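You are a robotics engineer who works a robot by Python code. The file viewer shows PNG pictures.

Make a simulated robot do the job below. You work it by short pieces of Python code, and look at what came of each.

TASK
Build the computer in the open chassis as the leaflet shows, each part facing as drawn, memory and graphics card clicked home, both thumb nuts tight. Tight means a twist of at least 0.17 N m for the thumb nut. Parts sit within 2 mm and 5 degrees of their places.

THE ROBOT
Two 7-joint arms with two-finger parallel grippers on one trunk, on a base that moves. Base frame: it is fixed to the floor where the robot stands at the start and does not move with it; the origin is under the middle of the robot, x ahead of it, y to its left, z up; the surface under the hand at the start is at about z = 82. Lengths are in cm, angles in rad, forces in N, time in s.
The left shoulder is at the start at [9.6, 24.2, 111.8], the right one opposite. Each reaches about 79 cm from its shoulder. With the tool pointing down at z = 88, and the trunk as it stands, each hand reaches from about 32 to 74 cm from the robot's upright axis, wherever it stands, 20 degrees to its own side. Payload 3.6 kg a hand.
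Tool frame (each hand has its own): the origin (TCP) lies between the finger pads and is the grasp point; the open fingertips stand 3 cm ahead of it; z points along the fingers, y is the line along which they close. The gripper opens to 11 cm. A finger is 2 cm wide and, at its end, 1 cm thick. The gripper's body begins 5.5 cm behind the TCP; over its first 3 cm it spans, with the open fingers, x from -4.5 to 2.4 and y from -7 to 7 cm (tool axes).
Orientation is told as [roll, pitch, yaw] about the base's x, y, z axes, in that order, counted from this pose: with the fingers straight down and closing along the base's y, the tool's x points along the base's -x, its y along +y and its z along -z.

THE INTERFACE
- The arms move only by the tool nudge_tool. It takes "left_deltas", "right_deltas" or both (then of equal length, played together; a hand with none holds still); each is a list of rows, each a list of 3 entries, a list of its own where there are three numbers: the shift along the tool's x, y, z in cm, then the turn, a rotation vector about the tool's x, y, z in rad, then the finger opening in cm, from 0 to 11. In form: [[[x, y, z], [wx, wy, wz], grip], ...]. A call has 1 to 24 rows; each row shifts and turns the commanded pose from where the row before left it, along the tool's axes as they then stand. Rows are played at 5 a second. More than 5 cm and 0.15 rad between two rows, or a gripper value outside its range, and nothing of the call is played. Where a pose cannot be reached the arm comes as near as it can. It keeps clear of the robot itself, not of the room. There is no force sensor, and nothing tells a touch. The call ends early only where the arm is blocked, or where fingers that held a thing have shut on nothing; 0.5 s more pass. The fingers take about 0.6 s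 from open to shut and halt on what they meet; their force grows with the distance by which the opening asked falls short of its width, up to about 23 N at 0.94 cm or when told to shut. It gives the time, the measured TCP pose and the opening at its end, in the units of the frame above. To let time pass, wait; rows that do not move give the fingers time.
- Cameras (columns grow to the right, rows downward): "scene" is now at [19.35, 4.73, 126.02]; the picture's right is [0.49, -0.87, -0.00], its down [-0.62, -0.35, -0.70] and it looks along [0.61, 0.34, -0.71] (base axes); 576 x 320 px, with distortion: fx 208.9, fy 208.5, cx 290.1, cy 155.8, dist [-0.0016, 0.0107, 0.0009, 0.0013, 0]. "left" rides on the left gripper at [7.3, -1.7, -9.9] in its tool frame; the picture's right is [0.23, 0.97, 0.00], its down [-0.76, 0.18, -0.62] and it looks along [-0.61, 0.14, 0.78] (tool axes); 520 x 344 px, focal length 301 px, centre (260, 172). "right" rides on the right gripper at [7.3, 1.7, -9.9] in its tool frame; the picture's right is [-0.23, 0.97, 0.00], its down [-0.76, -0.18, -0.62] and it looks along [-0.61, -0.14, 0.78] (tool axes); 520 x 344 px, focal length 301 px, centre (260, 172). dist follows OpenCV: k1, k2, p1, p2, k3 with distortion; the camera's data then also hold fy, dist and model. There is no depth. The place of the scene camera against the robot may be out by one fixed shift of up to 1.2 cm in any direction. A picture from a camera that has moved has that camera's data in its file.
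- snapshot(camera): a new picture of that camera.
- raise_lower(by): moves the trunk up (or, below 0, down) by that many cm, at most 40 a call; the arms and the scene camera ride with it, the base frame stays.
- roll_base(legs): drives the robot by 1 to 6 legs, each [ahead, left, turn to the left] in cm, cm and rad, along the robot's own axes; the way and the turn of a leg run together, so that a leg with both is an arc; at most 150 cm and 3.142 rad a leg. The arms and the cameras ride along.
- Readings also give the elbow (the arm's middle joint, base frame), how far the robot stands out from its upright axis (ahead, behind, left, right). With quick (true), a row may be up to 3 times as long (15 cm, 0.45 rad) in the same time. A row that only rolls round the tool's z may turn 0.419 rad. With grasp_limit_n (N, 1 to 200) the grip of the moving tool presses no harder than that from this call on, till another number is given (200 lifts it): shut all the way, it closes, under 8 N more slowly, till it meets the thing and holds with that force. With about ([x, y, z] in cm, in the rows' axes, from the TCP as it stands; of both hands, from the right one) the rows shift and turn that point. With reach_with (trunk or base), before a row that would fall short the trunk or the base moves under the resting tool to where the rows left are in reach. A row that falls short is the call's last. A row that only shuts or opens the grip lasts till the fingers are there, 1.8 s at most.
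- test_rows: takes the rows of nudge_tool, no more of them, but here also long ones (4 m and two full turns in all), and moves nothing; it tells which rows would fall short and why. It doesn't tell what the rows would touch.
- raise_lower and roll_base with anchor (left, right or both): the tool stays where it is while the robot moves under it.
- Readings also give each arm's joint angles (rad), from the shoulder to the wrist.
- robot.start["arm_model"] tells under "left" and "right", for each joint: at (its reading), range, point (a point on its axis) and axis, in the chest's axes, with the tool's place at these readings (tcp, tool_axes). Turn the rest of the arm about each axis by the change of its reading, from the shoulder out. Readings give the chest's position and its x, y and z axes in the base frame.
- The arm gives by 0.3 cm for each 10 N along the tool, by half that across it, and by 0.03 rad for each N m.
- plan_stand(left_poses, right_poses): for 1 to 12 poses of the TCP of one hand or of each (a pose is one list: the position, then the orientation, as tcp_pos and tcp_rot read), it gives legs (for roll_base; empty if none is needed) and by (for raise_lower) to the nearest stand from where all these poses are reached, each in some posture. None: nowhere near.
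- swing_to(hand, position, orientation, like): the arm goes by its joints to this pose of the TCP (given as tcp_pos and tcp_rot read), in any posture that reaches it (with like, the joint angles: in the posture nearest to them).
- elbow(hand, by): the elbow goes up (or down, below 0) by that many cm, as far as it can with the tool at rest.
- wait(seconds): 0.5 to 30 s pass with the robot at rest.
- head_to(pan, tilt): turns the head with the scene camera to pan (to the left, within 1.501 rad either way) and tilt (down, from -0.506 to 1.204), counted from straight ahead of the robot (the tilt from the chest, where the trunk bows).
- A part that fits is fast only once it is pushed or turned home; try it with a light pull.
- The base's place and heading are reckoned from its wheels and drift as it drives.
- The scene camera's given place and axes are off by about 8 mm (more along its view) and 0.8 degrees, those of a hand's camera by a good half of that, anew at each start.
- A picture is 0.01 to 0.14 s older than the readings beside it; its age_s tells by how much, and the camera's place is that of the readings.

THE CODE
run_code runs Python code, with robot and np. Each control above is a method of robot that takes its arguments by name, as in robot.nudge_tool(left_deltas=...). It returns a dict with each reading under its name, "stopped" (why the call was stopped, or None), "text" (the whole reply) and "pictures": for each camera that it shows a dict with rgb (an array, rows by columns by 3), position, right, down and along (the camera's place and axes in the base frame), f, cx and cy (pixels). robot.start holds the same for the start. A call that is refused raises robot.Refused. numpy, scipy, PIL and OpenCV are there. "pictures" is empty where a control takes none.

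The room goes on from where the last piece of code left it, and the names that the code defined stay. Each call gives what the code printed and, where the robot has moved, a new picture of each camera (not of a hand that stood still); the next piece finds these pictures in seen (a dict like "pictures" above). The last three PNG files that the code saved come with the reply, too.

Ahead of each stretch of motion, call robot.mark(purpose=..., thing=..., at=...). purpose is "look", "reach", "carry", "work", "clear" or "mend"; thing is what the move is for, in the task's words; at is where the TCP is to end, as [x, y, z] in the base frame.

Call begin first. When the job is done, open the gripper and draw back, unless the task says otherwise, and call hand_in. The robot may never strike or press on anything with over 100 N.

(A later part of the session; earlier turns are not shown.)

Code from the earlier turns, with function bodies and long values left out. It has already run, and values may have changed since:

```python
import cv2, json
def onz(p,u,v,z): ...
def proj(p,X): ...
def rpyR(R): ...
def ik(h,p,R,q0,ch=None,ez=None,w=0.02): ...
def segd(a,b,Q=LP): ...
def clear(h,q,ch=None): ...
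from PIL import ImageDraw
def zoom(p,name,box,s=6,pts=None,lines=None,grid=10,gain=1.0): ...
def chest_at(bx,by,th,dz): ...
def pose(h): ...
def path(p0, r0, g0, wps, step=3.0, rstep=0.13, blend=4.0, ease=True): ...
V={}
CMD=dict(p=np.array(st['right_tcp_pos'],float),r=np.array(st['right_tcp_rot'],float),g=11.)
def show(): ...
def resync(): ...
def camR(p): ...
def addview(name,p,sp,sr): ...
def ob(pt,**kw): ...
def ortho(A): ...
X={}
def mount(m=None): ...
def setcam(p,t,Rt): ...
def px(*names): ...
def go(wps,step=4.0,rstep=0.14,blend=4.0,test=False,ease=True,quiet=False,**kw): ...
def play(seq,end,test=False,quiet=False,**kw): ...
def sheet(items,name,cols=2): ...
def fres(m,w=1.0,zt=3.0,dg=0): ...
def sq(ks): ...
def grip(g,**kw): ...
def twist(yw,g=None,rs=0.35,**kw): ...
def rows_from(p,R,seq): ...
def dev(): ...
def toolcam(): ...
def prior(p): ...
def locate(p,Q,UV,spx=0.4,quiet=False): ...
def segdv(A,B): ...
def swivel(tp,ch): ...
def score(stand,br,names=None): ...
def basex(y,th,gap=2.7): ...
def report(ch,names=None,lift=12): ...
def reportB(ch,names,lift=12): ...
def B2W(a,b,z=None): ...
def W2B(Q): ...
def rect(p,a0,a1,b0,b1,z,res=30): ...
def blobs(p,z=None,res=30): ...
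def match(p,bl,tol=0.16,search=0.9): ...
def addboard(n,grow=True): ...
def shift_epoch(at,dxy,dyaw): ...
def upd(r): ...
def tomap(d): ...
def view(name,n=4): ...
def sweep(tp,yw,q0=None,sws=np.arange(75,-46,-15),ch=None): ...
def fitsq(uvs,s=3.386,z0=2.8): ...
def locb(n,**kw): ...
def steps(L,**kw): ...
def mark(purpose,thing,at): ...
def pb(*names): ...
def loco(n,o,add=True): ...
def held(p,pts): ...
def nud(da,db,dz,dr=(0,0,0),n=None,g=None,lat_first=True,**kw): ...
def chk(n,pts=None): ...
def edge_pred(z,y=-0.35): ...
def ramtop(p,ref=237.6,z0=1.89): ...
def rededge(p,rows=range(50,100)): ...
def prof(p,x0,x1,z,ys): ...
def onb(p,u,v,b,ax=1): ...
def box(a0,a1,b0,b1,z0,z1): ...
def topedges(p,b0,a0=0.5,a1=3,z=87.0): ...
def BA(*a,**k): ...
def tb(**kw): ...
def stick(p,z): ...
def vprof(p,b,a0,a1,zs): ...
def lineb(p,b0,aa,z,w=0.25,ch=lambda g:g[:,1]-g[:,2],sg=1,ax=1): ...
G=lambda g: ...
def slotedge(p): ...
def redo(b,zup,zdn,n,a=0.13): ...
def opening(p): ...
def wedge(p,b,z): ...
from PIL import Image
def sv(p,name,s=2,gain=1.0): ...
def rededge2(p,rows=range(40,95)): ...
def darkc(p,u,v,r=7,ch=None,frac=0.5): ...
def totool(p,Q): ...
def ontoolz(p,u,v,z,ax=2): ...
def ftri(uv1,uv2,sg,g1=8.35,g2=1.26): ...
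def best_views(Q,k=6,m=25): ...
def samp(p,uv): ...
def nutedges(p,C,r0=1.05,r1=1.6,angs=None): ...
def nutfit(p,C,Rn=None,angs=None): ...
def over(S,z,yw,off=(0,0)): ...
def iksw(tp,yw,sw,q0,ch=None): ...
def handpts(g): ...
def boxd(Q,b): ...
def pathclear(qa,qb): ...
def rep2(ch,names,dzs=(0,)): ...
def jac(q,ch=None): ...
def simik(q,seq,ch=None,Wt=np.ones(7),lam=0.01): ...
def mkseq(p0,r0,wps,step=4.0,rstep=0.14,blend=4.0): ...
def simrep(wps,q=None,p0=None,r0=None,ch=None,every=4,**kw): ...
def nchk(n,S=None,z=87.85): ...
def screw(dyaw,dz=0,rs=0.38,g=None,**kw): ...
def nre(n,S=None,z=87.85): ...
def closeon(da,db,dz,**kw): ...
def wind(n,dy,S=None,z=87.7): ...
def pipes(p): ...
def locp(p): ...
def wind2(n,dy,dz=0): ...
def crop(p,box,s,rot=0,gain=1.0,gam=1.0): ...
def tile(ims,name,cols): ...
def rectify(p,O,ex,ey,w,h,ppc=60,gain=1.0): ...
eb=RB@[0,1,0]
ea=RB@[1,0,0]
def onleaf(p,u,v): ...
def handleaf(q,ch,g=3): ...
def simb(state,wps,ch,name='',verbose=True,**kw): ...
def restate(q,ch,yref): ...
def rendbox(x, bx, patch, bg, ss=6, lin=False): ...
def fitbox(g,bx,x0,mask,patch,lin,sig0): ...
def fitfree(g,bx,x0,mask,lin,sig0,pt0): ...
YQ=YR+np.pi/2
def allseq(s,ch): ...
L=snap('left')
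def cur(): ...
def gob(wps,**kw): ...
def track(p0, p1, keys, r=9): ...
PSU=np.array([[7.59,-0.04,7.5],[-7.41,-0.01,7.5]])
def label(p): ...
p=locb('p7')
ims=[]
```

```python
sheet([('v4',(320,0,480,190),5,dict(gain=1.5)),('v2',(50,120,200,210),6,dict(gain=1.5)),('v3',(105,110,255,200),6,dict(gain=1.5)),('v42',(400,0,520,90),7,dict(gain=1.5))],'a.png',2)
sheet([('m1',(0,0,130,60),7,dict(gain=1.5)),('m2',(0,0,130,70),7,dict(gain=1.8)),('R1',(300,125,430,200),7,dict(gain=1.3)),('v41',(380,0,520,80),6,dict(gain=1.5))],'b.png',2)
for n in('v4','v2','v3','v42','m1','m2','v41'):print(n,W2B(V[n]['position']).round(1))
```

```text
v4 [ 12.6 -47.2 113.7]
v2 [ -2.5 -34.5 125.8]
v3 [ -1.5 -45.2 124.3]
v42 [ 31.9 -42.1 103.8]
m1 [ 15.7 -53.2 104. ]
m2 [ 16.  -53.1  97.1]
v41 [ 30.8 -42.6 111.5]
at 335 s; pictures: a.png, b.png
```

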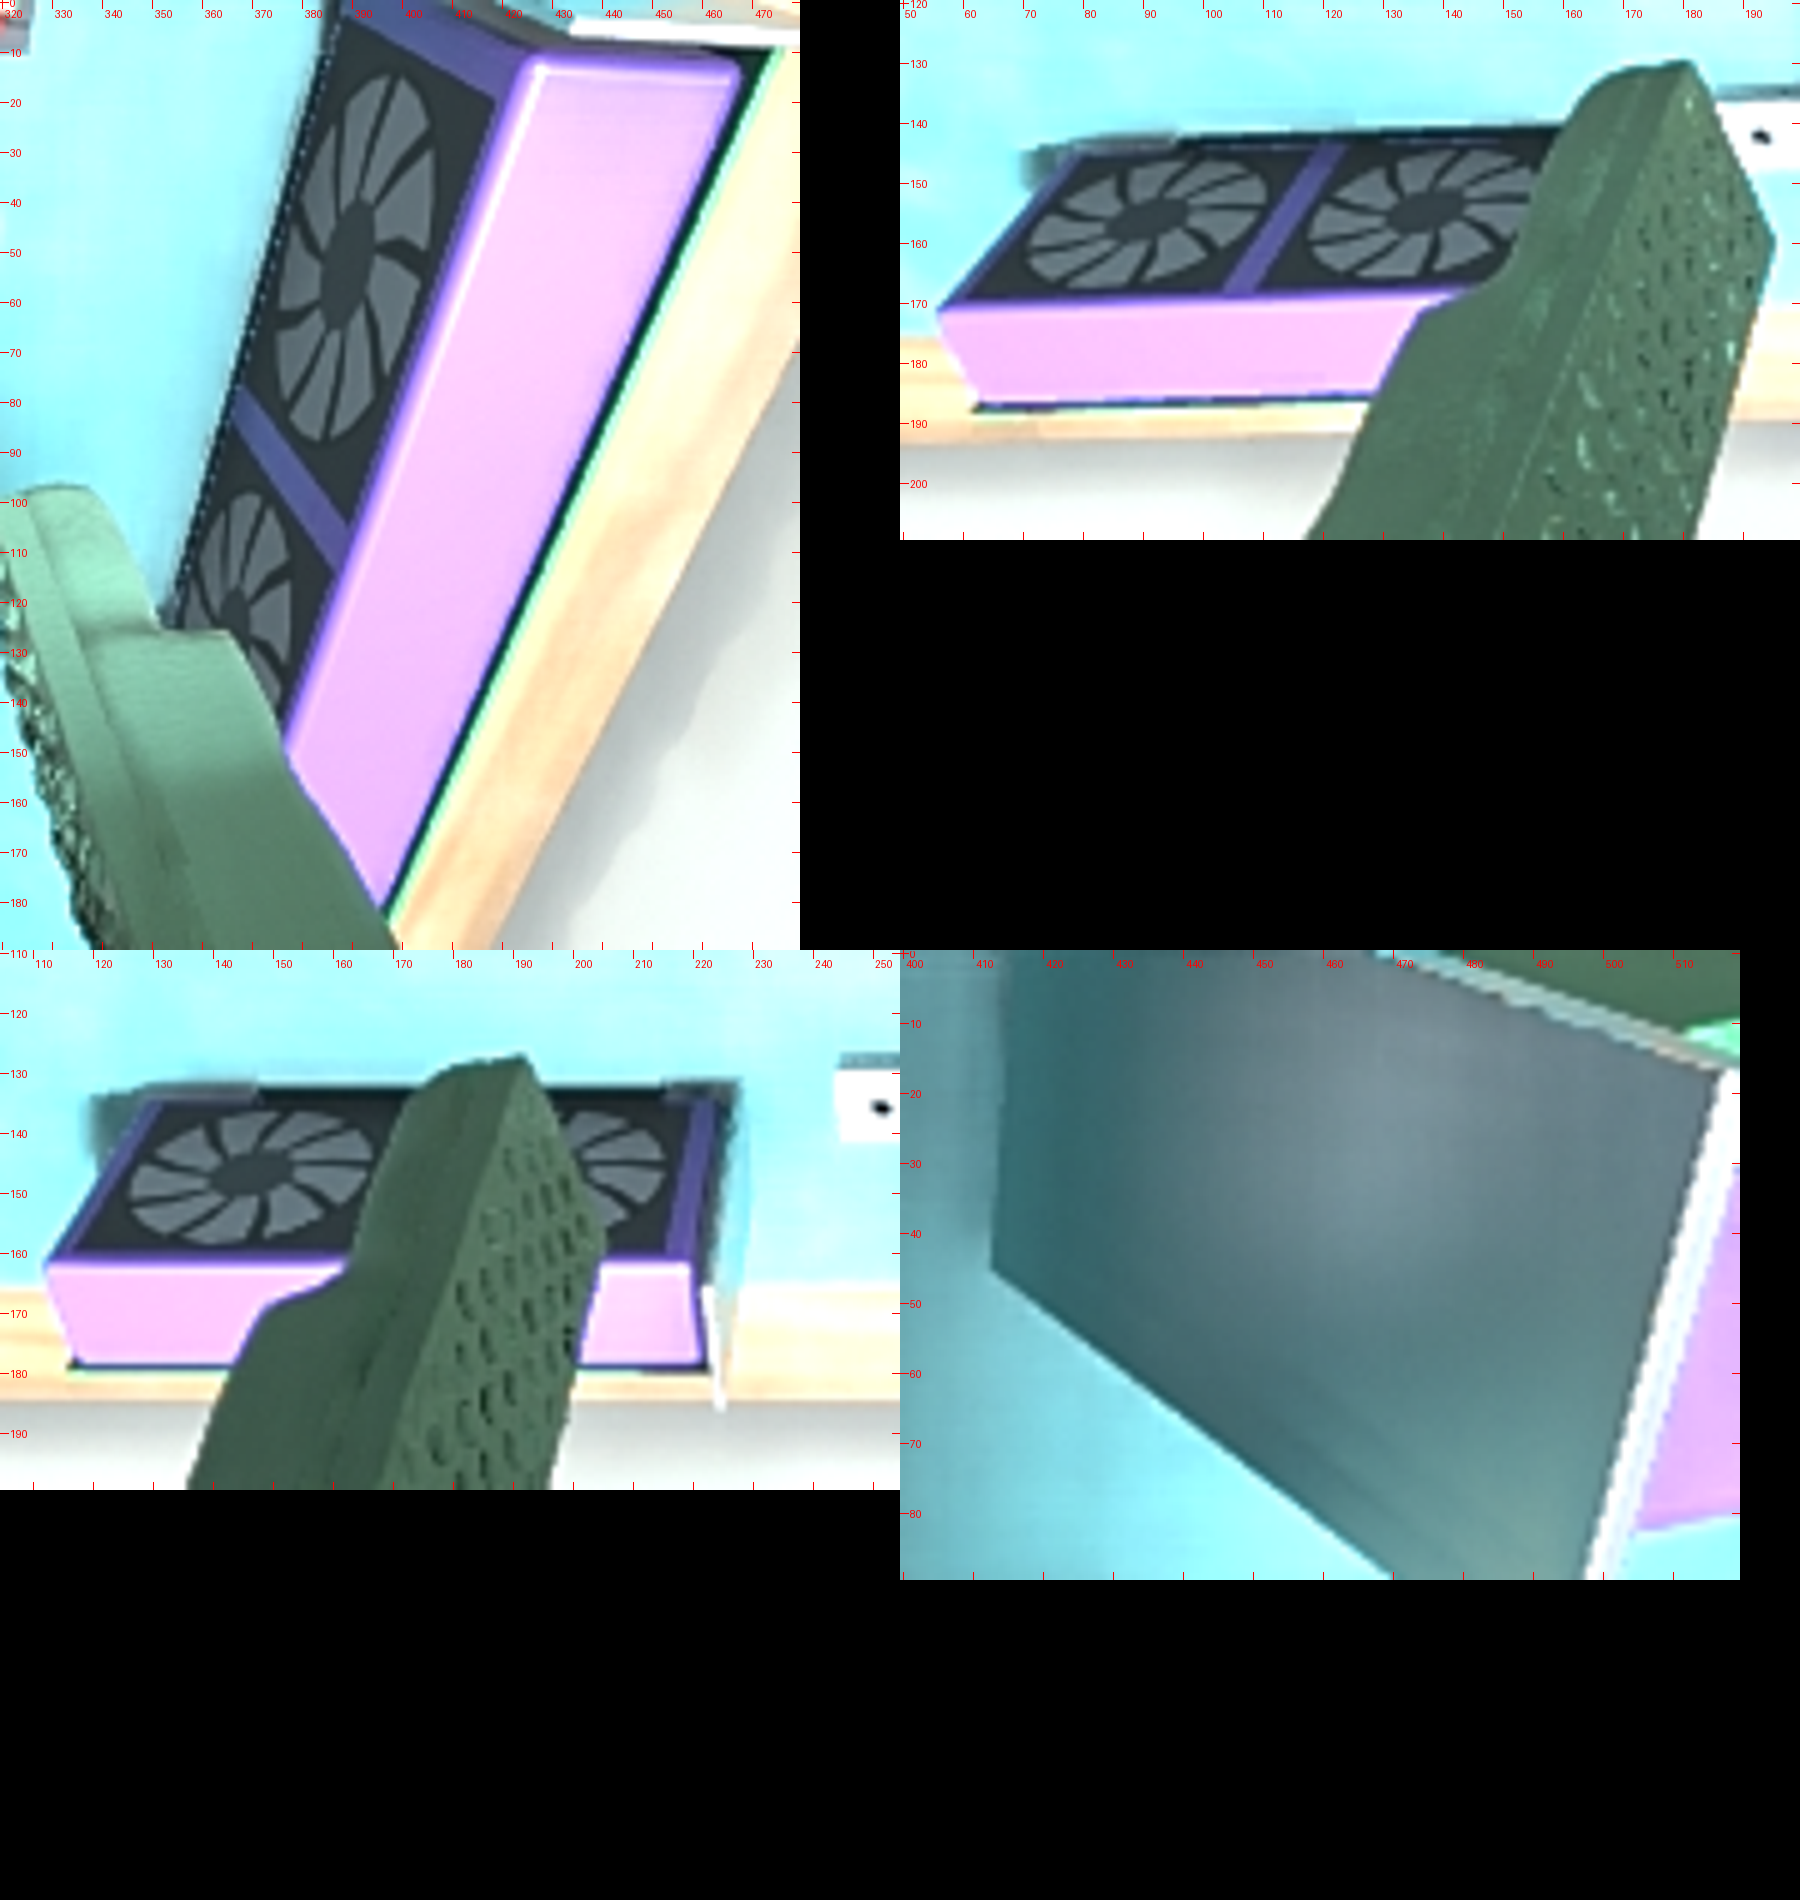

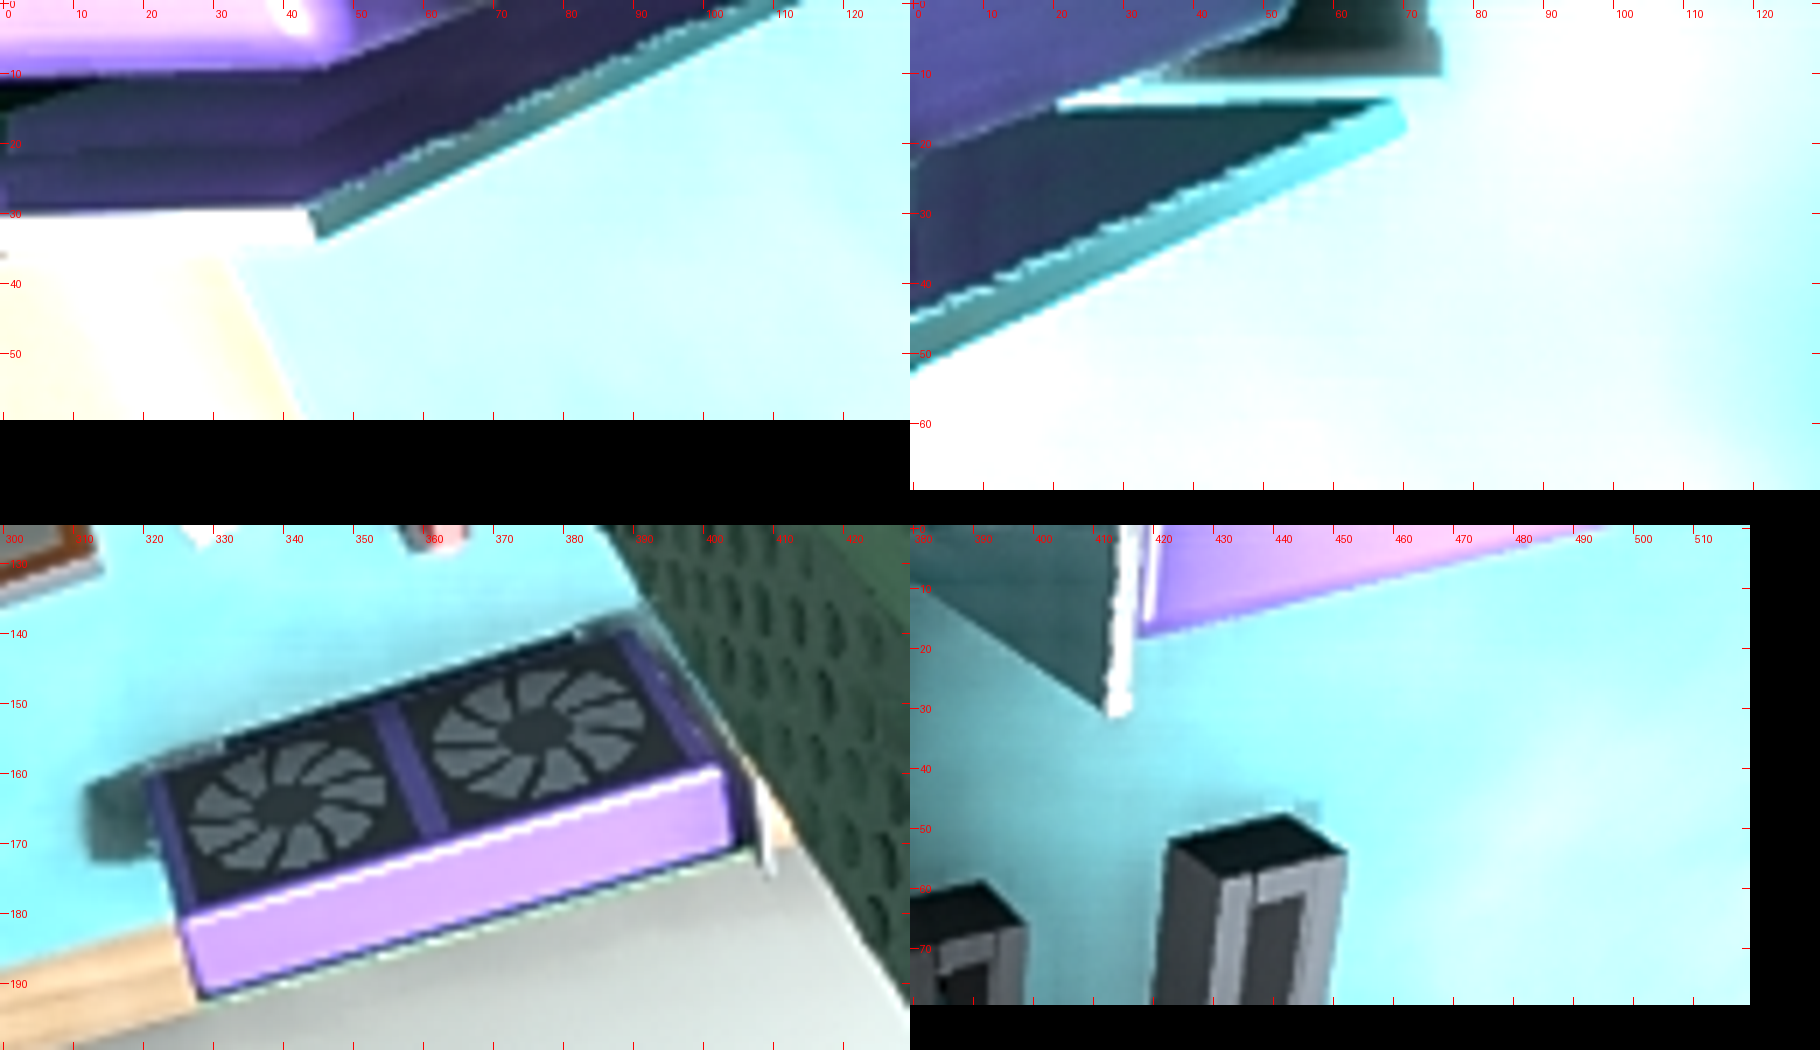

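```python
print('wall',[W2B(onz(V['d1'],*uv,z)).round(0).tolist() for uv,z in(((378,168),0),((382,168),8))], 'table back',W2B(onz(V['v3'],180,184.5,82)).round(1),W2B(onz(V['v4'],440,147,82)).round(1))
print('wall2',[W2B(onz(L,*uv,0)).round(0).tolist() for uv in((320,239),(470,239))])
print('bracket front top',tb(v4=(433.5,5),v3=(222.3,165.5),m1=(44,31.5),v41=(414,31.5)))
print('bracket back top',tb(v3=(224.3,186.3),v42=(518.5,16.5)))
print('bracket front bottom',tb(v42=(412.3,45),m2=(70.5,18)))
print('shroud fl top',tb(v4=(423.5,11),v3=(220,161.3),m1=(47,9.5),v41=(417,18.7),v42=(503.5,83)))
print('pcb top right',tb(v2=(61.5,188),v3=(115.3,179.3),R1=(327.5,192.3)))
print('stand fl bottom',W2B(onz(V['m2'],75.5,10.5,82.59)),W2B(onz(V['v3'],215,131.5,82.59)),W2B(onz(V['v3'],147.5,132,82.59)))
```

```text
wall [[39.0, -155.0, 0.0], [39.0, -148.0, 8.0]] table back [ 36.4 -60.5  82. ] [ 36.6 -67.6  82. ]
wall2 [[38.0, 41.0, 0.0], [38.0, 131.0, 0.0]]
bracket front top (array([ 23.93, -50.46,  91.99]), [0.04, 0.03, 0.06, 0.03])
bracket back top (array([ 27.51, -50.44,  92.21]), [0.04, 0.04])
bracket front bottom (array([ 23.91, -50.41,  83.46]), [0.01, 0.01])
shroud fl top (array([ 24.17, -51.08,  90.86]), [0.14, 0.16, 0.13, 0.1, 0.36])
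pcb top right (array([ 27.39, -66.58,  90.89]), [0.02, 0.02, 0.01])
stand fl bottom [ 24.062 -50.518  82.59 ] [ 24.342 -52.646  82.59 ] [ 24.436 -63.587  82.59 ]
at 335 s; pictures: none, as the robot has not moved
```

```python
mark('clear','power supply',B2W(1.7,-23.2,96))
c=W2B(CMD['p'])
steps([(B2W(c[0],c[1],90.0),0.157,0),(B2W(c[0],c[1],90.05),0.157,5.6),(B2W(c[0],c[1],90.05),0.157,5.6)],quiet=True)
mark('reach','graphics card',B2W(25.85,-58,91))
w=[(c[0],c[1],96.3,0.12,5.6),(14,-27,98,-0.9,6),(24,-42,98,-1.7,6),(25.9,-53.5,96.8,-2.15,6)]
s=simb(cur(),w,None,'gpu',blend=2.5);s=simb(s,[(26.1,-57.8,96,YQ),(26.1,-57.8,91,YQ)],None,'down')
s=simb(s,[(26.1,-57.8,99,YQ),(20,-40,104,YQ),(8,-24,104,YQ),(-9,-12,101,YQ),(-11.3,1.2,99,YQ),(-11.3,1.2,92,YQ)],None,'gs')
gob(w,step=4,rstep=0.145,blend=2.5)
p=view('g1');print(W2B(p['T']),rpyR(p['RT']));zoom(p,'a.png',(0,0,520,344),3,pts=[X[k] for k in X if k.startswith('gpu')],grid=50,gain=1.1)
```

```text
gpu    20 [ 0.42  1.94 -1.5   1.05 -0.77  1.11 -1.06] clr [21.  11.3 12.2  7.3] err 0.00 lim [] minq2 1.91
   down   8 [ 0.7   1.79 -1.88  0.87 -0.66  1.08 -1.94] clr [17.8 18.4 28.  22.1] err 0.01 lim [] minq2 1.79
   gs     31 [-1.15  2.57  0.64  1.42 -1.39  1.05  0.03] clr [18.7 19.4 14.3  6.9] err 0.81 lim [1, 2] minq2 1.83
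t 340.0 stop None pos [75.08, 14.01, 96.84] rot [0.0, 0.001, -2.1519] g 5.93 | cmd [75.506 14.278 96.8  ] [ 0.    0.   -2.15] 
   q [0.426, 1.957, -1.52, 1.093, -0.744, 1.079, -1.056] elb [51.0, 9.52, 130.95] {'upper': 22.2, 'fore': 23.5, 'hand': 27.4, 'cam': 33.5} [[4.887, -2.094]]
[ 25.479 -53.709  96.789] [ 0.     0.003 -2.152]
at 340 s; pictures: scene, right, a.png
```

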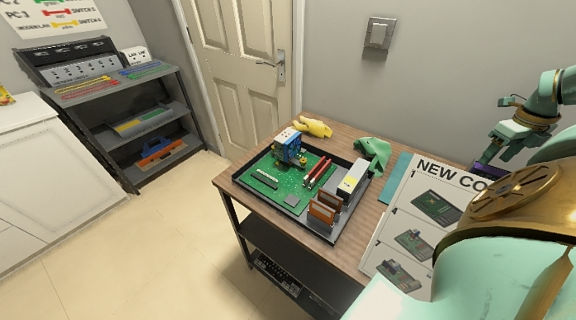

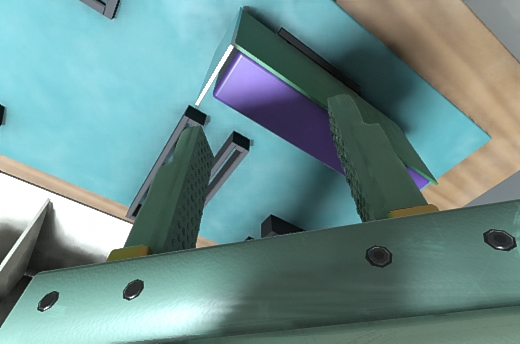

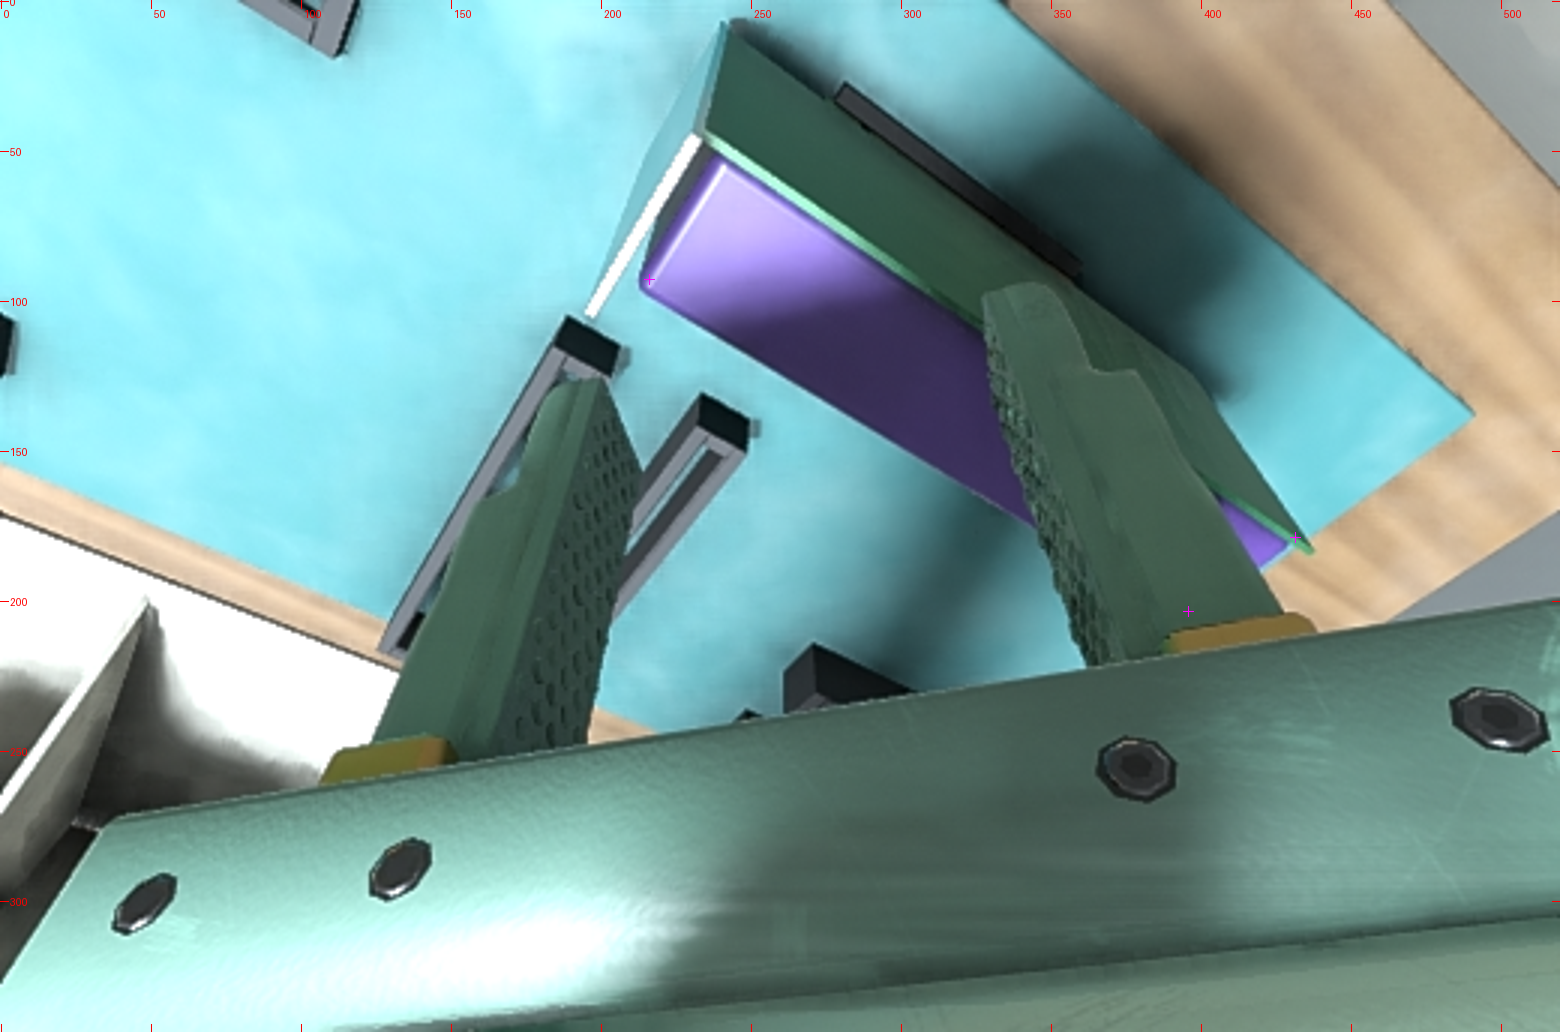

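```python
p=view('g1',16)
def zoomg(p,name,box,s,gam=0.5,**kw):
    q=dict(p);q['rgb']=255*(np.clip(p['rgb'],0,255)/255)**gam;zoom(q,name,box,s,**kw)
zoomg(p,'a.png',(265,18,375,108),14,0.55,grid=5,gain=1.3)
sheet([('g1',(225,0,265,62),14,dict(grid=5)),('g1',(385,115,445,195),11,dict(grid=5))],'b.png',2)
```

```text
at 340 s; pictures: a.png, b.png
```

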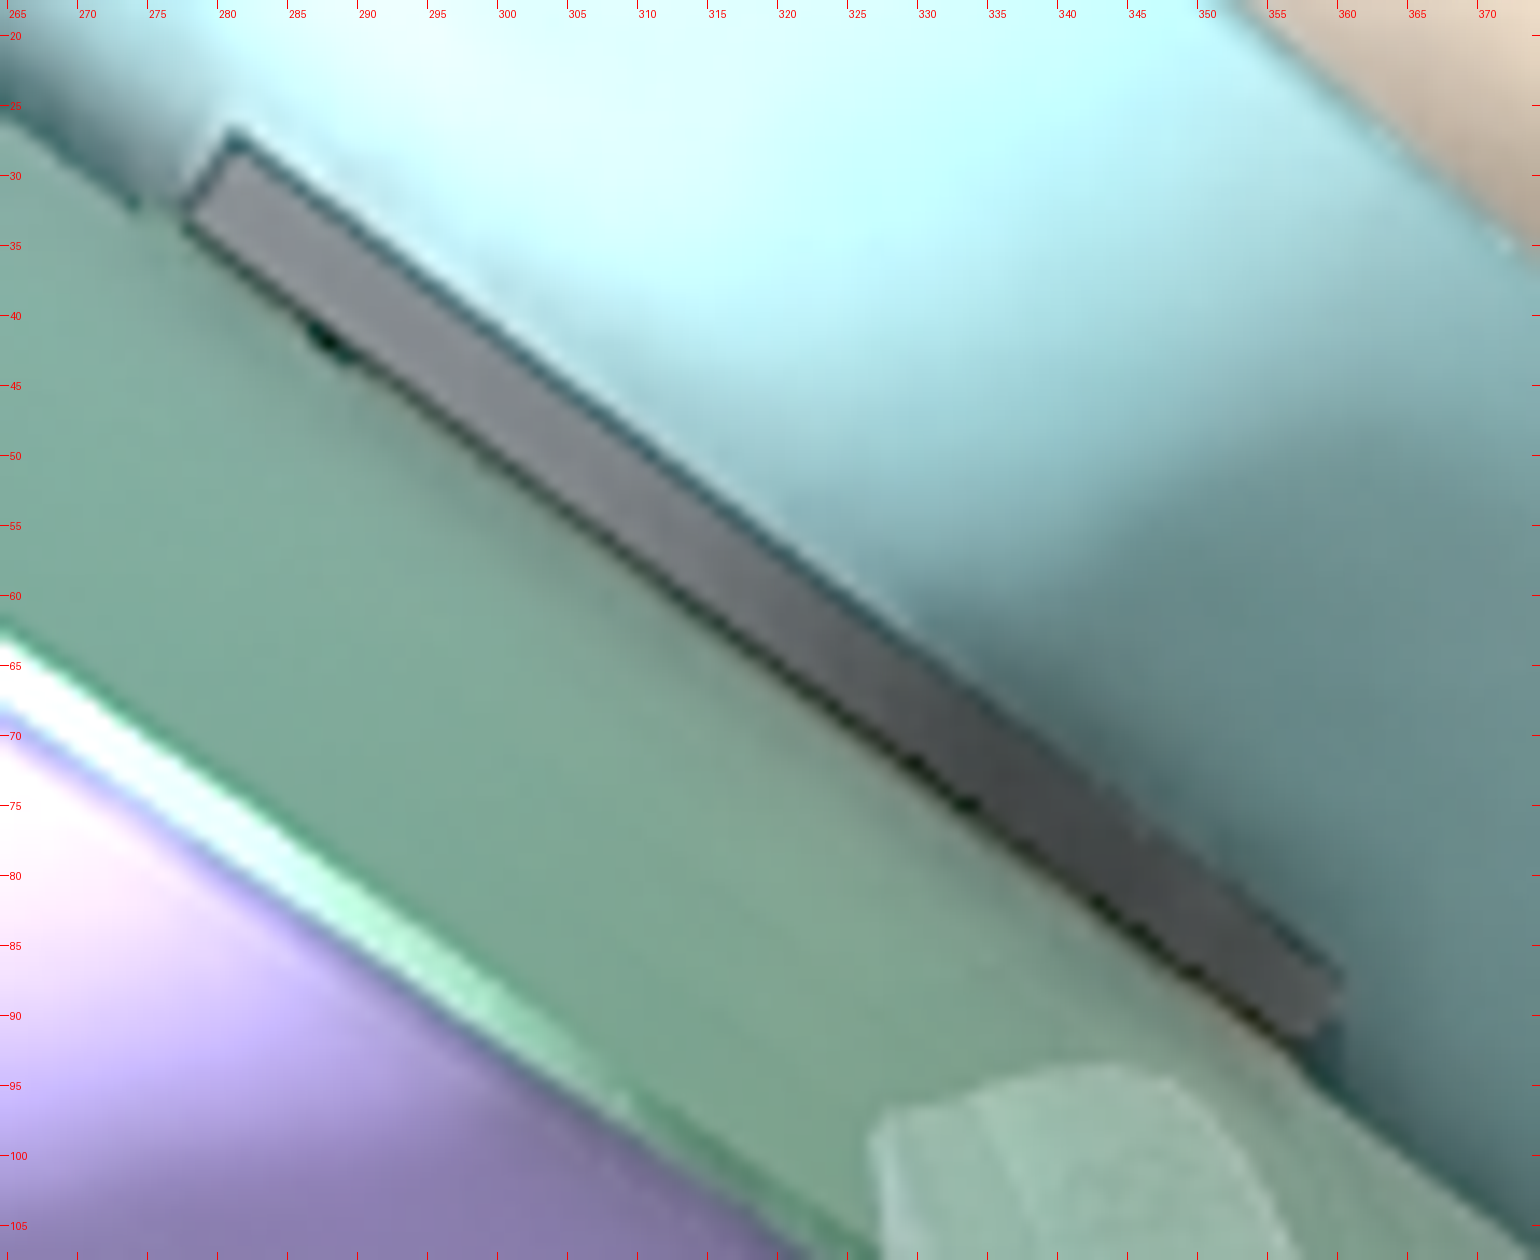

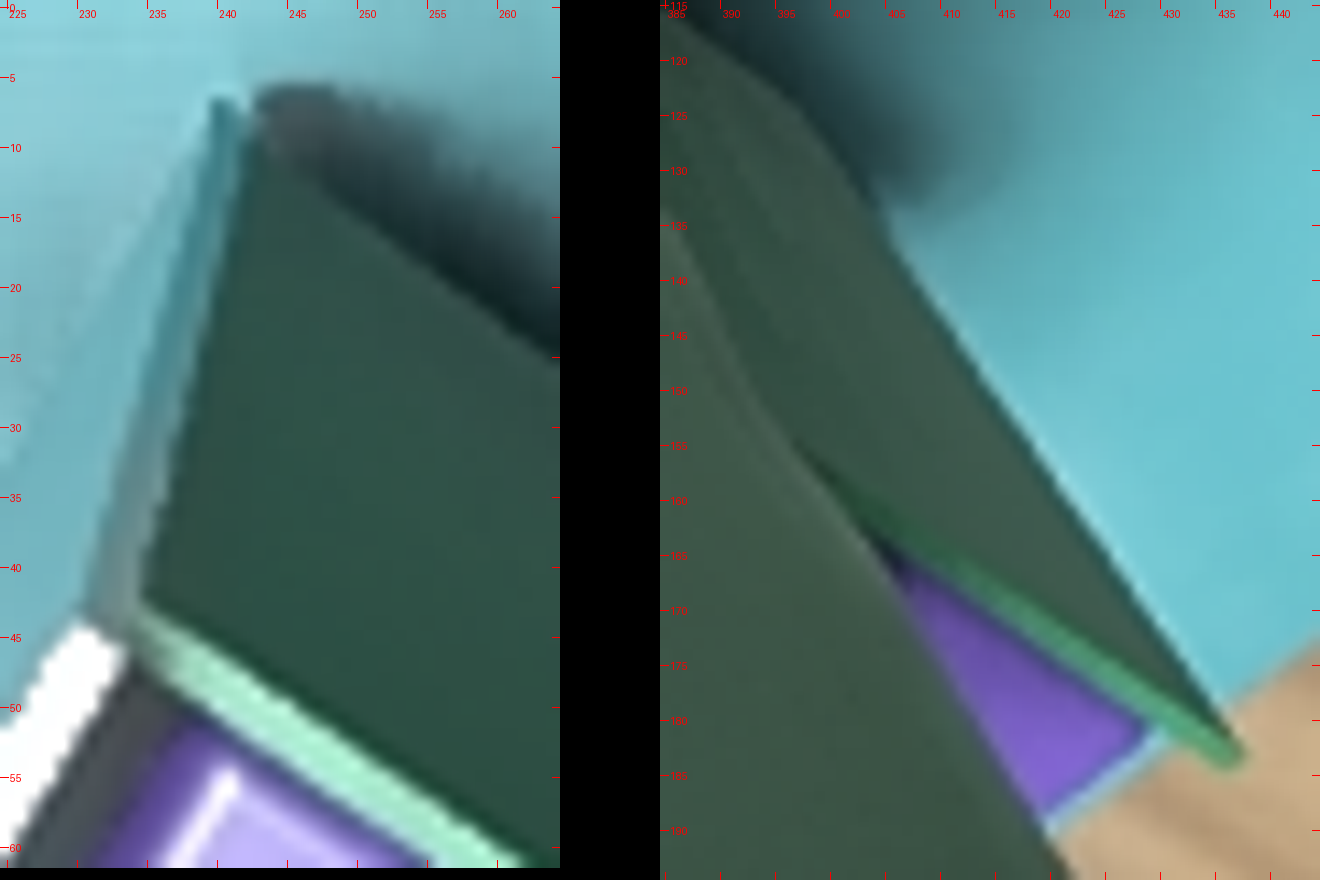

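```python
p=V['g1']
H=cv2.getPerspectiveTransform(np.float32([(242.3,9.5),(396.5,123.5),(437.8,182.5),(234.5,42)]),np.float32([(0,0),(1,0),(1,1),(0,1)]))
print(cv2.perspectiveTransform(np.float32([[(286,40.5),(288.2,42),(290.3,43.5),(277.3,33.3),(357,92.5)]]),H))
for z in(90.8,90.9,91.0,91.1):
    A_,B_=W2B(onz(p,234.5,42,z)),W2B(onz(p,437.8,182.5,z));a_=(A_[0]+B_[0])/2
    print(z,A_.round(2),B_.round(2),'len %.2f'%np.linalg.norm(A_-B_),'bottom',onb(p,242.3,9.5,A_[0],0).round(2),onb(p,396.5,123.5,B_[0],0).round(2),'notch',onb(p,288.2,42,A_[0]*.75+B_[0]*.25,0).round(2))
for z in(83.2,83.5):print('rail',[W2B(onz(p,*uv,z)).round(2).tolist() for uv in((277.3,33.3),(281.3,27.3),(357,92.5),(360.5,88.5),(288.2,42),(242.3,9.5),(396.5,123.5))])
zoom(p,'a.png',(175,95,260,160),10,pts=[X[k] for k in X if k.startswith('rh')]);print([(k,W2B(X[k]).round(2)) for k in X if k.startswith('rh')])
```

```text
[[[ 0.243 -0.052]
  [ 0.257 -0.057]
  [ 0.269 -0.059]
  [ 0.193 -0.082]
  [ 0.714 -0.079]]]
90.8 [ 27.27 -50.58  90.8 ] [ 27.27 -66.84  90.8 ] len 16.26 bottom [ 27.27 -50.59  82.82] [ 27.27 -66.94  82.6 ] notch [ 27.27 -54.71  82.3 ]
90.9 [ 27.29 -50.57  90.9 ] [ 27.29 -66.73  90.9 ] len 16.16 bottom [ 27.29 -50.58  82.97] [ 27.29 -66.83  82.76] notch [ 27.29 -54.67  82.46]
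91.0 [ 27.32 -50.56  91.  ] [ 27.32 -66.61  91.  ] len 16.05 bottom [ 27.32 -50.58  83.12] [ 27.32 -66.71  82.91] notch [ 27.32 -54.64  82.61]
91.1 [ 27.35 -50.55  91.1 ] [ 27.35 -66.5   91.1 ] len 15.95 bottom [ 27.35 -50.57  83.27] [ 27.35 -66.6   83.06] notch [ 27.35 -54.6   82.76]
rail [[27.46, -53.49, 83.2], [27.94, -53.48, 83.2], [27.47, -61.55, 83.2], [27.88, -61.53, 83.2], [27.43, -54.5, 83.2], [27.34, -50.57, 83.2], [27.37, -66.5, 83.2]]
rail [[27.51, -53.43, 83.5], [27.99, -53.43, 83.5], [27.53, -61.39, 83.5], [27.92, -61.37, 83.5], [27.48, -54.44, 83.5], [27.39, -50.55, 83.5], [27.43, -66.28, 83.5]]
[('rh1_a', array([  4.23, -55.19,  82.61])), ('rh1_b', array([ 18.6 , -55.21,  82.61])), ('rh1_c', array([ 18.62, -55.2 ,  84.49])), ('rh1_d', array([  4.18, -55.18,  84.49]))]
at 340 s; pictures: a.png
```

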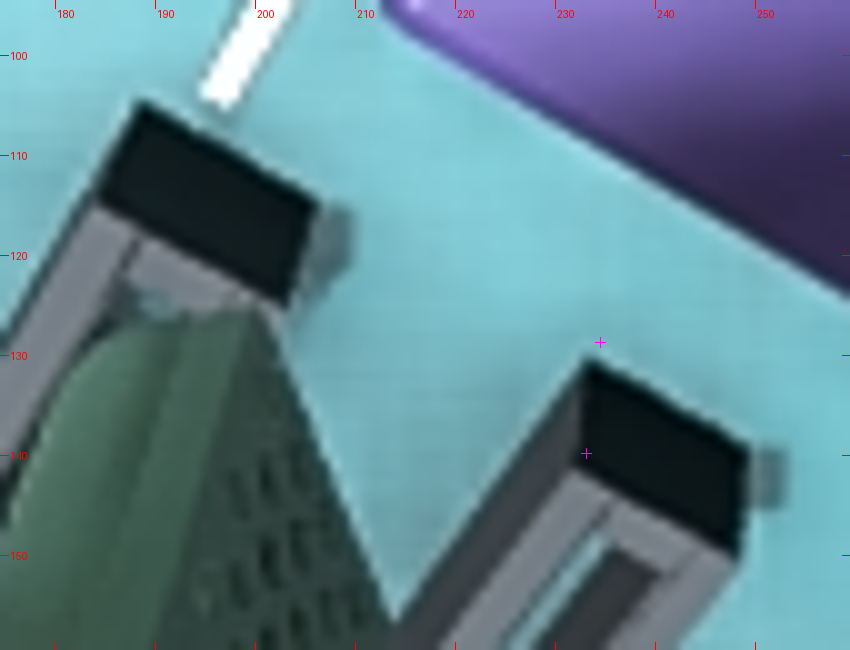

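```python
p=loco('g1',dict(rh1_b=(233.3,130.3),rh1_c=(231.3,141)),add=False)
X['rh1_e']=onz(p,249.5,139.3,82.6);X['rh1_f']=onz(p,248.3,150.3,84.49);X['matc']=onz(p,491,137.3,82.59)
for z in(91.0,91.1,91.2):print(z,W2B(onz(p,234.5,42,z)),W2B(onz(p,437.8,182.5,z)))
print('notch',W2B(onz(p,288.2,42,83.1)),'rail',W2B(onz(p,277.3,33.3,83.2)),W2B(onz(p,357,92.5,83.2)),'shroud front',W2B(onz(p,260,122.5,90.85)),W2B(X['matc']))
gob([(26.05,-57.3,95.8,YQ,5.8),(26.05,-57.35,94.6,YQ,5.6),(26.05,-57.35,91.1,YQ,4.9)],step=2.2,blend=1)
p=view('g2');print(W2B(p['T']),rpyR(p['RT']));zoom(p,'a.png',(0,0,520,344),3,pts=[X[k] for k in X if k.startswith(('rh','matc','h1','h2'))],grid=50,gain=1.1)
```

```text
located [75.269 13.978 96.738] [ 0.001  0.003 -2.152] shift [ 0.145 -0.027 -0.051] rms 0.26 n 2
in board frame [ 25.618 -53.759  96.738] cmd [ 25.9 -53.5  96.8]
91.0 [ 27.478 -50.607  91.   ] [ 27.48 -66.61  91.  ]
91.1 [ 27.505 -50.598  91.1  ] [ 27.507 -66.497  91.1  ]
91.2 [ 27.532 -50.59   91.2  ] [ 27.534 -66.385  91.2  ]
notch [ 27.566 -54.566  83.1  ] rail [ 27.615 -53.527  83.2  ] [ 27.632 -61.574  83.2  ] shroud front [ 24.438 -54.188  90.85 ] [ 31.386 -75.342  82.59 ]
t 342.3 stop None pos [75.95, 10.2, 91.06] rot [-0.001, 0.005, -1.4129] g 4.79 | cmd [76.257 10.498 91.1  ] [ 0.     0.    -1.414] 
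   q [0.693, 1.805, -1.861, 0.908, -0.658, 1.058, -1.927] elb [51.44, 9.02, 125.82] {'upper': 18.2, 'fore': 18.8, 'hand': 27.9, 'cam': 30.1} [[5.236, -1.222]]
[ 25.816 -57.511  90.981] [-0.002  0.006 -1.411]
at 342 s; pictures: scene, right, a.png
```

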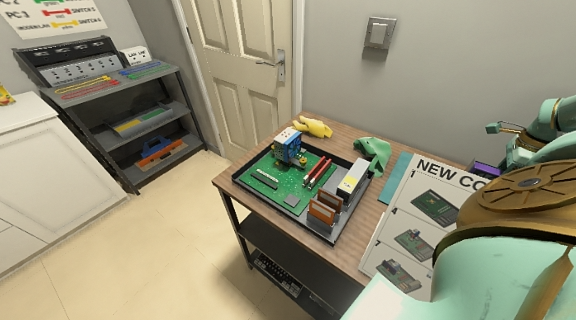

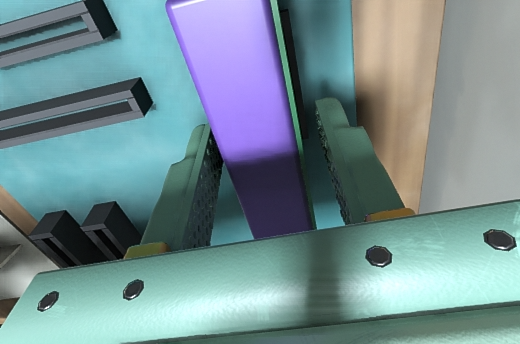

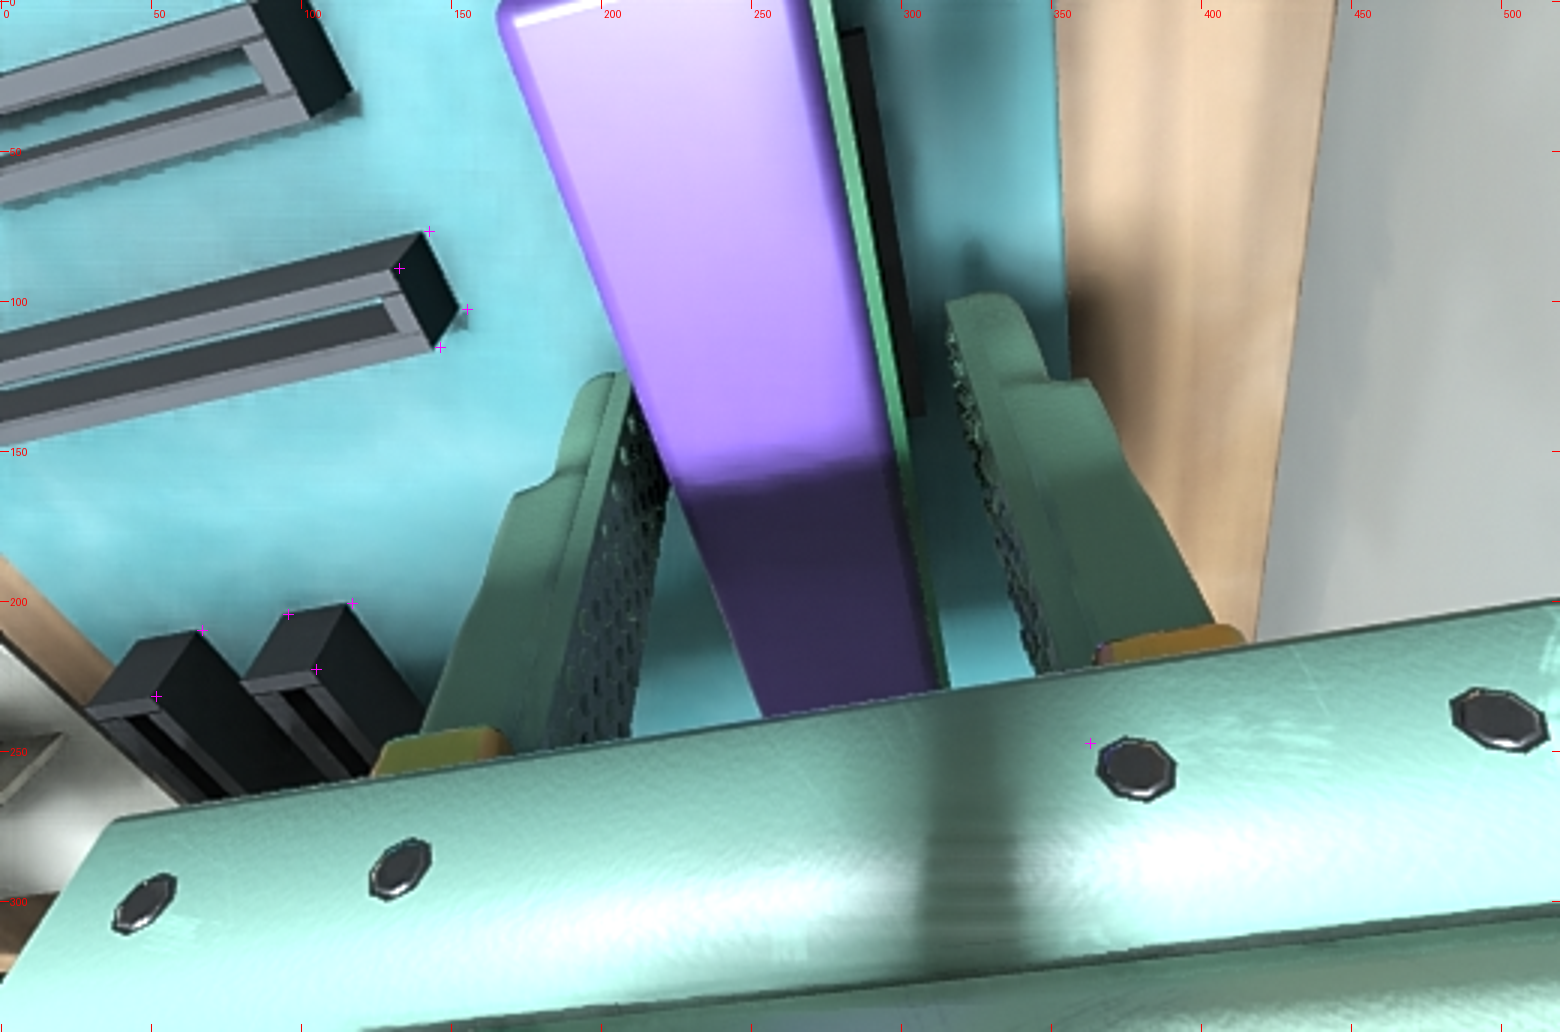

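```python
p=loco('g2',dict(rh1_b=(140,77),rh1_c=(129.7,89.3),rh1_e=(152.7,102.7),rh1_f=(143.7,115.5),h2_b=(115.3,200.8),h1_b=(65,210)),add=False)
print([k for k in X if k.startswith(('h1','h2'))],proj(p,[X[k] for k in X if k.startswith(('h1','h2'))]))
print('rail',W2B(onz(p,287.8,9.3,83.2)),W2B(onz(p,308.2,137.7,83.2)))
print('pcb back',W2B(onz(p,276,0,91)),W2B(onz(p,315.7,228,91)),'front',W2B(onz(p,168,15,90.8)),W2B(onz(p,254,238,90.8)))
zoomg(p,'a.png',(255,0,335,150),8,0.7,grid=5)
```

```text
located [76.191 10.293 90.95 ] [-0.001  0.006 -1.411] shift [ 0.14  -0.01  -0.031] rms 0.15 n 6
in board frame [ 25.953 -57.543  90.95 ] cmd [ 26.05 -57.35  91.1 ]
['h2_a', 'h2_b', 'h2_c', 'h1_b', 'h1_c'] [[ 93.612 204.726]
 [114.993 200.904]
 [102.973 222.894]
 [ 65.195 209.933]
 [ 49.538 231.961]]
rail [ 28.041 -53.524  83.2  ] [ 28.031 -61.531  83.2  ]
pcb back [ 27.476 -51.72   91.   ] [ 27.427 -61.603  91.   ] front [ 24.285 -51.399  90.8  ] [ 24.297 -61.893  90.8  ]
at 342 s; pictures: a.png
```

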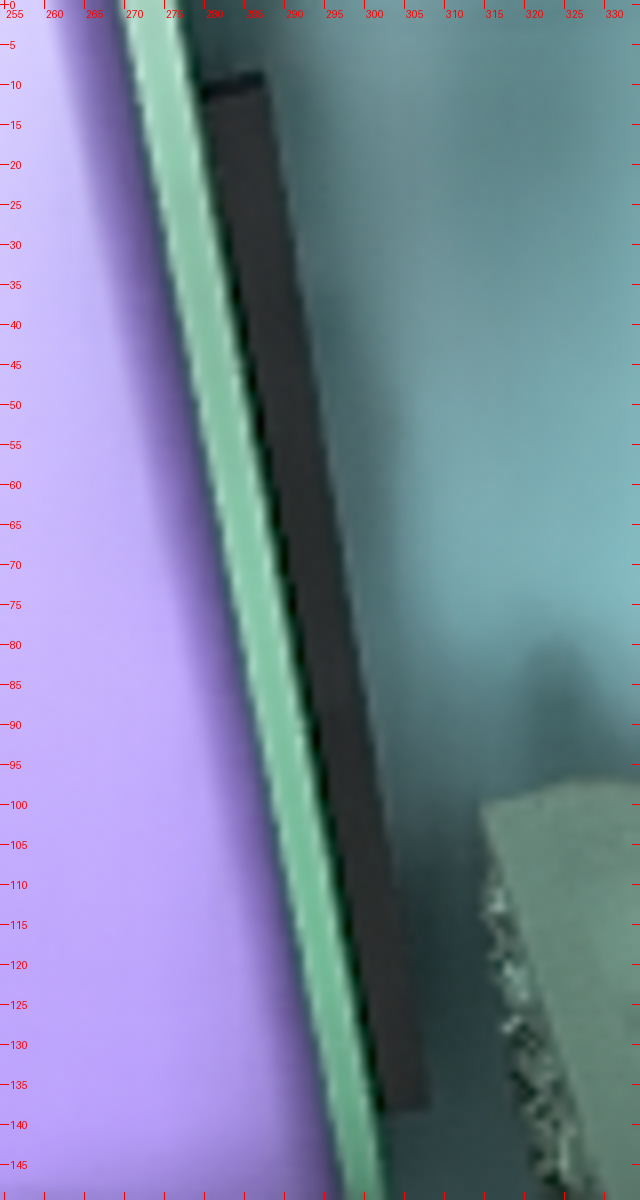

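```python
import inspect
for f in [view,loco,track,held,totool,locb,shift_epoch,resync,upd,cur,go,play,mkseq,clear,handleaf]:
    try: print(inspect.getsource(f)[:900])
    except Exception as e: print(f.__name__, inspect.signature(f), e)
sv(V['g2'],'a.png')
s=robot.snapshot(camera='scene')['pictures']['scene']
from PIL import Image
Image.fromarray(s['rgb']).resize((1152,640),Image.LANCZOS).save('b.png')
```

```text
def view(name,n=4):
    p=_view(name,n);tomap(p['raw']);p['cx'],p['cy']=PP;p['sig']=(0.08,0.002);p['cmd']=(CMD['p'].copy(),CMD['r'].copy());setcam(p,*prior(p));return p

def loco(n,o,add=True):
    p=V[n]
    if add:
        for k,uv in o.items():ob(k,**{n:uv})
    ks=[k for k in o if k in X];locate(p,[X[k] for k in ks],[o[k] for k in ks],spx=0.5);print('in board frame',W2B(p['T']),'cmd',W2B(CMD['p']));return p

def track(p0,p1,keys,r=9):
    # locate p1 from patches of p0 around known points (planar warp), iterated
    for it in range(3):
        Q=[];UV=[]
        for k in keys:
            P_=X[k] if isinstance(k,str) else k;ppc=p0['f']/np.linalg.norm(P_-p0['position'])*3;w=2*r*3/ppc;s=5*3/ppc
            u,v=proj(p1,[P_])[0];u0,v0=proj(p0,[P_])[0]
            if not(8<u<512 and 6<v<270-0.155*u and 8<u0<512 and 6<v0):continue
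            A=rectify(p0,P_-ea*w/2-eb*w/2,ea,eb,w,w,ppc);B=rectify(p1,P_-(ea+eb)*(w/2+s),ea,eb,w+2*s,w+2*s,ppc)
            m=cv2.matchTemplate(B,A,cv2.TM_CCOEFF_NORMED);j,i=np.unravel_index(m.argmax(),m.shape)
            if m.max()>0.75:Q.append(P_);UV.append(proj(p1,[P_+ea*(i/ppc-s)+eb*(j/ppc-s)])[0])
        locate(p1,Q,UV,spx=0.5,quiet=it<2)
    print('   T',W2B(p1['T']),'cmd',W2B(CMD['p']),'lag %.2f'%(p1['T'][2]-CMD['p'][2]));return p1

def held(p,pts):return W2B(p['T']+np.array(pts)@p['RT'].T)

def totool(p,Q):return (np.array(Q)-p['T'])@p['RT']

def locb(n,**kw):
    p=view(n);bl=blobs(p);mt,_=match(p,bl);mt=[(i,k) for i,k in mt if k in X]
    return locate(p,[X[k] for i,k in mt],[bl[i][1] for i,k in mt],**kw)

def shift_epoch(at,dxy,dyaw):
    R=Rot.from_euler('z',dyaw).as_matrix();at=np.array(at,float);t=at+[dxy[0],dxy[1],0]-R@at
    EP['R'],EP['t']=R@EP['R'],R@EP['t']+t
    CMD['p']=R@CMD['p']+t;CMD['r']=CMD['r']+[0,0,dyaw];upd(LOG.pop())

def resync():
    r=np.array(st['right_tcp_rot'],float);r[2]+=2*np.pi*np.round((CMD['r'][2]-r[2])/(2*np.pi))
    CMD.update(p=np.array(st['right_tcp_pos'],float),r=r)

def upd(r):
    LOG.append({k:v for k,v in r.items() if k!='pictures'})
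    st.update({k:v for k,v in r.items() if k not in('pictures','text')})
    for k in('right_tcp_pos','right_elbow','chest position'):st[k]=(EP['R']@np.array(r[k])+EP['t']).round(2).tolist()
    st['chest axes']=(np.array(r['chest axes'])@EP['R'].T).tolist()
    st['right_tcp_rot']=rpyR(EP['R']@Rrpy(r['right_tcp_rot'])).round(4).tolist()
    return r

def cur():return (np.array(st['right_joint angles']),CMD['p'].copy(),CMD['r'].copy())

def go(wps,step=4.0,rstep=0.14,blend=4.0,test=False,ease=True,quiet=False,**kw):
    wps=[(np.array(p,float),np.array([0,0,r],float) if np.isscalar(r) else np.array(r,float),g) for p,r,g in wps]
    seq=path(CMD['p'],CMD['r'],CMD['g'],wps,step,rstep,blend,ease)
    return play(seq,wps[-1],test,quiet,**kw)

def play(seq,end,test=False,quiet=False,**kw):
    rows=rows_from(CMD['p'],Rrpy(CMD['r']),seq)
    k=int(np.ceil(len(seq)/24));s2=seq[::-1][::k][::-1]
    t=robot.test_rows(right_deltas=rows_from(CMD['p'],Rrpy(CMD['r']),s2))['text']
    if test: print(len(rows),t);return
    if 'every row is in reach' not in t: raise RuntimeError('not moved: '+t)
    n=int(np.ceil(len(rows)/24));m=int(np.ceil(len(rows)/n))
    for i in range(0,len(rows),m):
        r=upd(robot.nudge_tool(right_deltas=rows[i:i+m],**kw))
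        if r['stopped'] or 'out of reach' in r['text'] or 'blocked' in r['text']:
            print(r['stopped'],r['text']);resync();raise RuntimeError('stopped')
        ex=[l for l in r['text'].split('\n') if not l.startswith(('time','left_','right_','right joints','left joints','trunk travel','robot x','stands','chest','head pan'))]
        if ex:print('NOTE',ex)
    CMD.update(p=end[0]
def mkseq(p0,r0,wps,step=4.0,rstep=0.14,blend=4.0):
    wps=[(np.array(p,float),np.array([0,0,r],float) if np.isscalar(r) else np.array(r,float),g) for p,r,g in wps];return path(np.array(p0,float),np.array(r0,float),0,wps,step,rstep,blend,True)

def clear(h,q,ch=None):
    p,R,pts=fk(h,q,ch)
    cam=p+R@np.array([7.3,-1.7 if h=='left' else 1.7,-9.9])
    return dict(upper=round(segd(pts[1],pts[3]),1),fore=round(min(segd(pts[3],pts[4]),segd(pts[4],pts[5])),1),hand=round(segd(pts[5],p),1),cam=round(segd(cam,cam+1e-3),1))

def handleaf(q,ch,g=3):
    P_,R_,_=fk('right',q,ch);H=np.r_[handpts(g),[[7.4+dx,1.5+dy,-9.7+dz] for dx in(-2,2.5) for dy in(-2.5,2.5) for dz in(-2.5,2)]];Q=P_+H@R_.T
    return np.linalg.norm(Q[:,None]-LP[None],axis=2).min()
at 342 s; pictures: a.png, b.png
```

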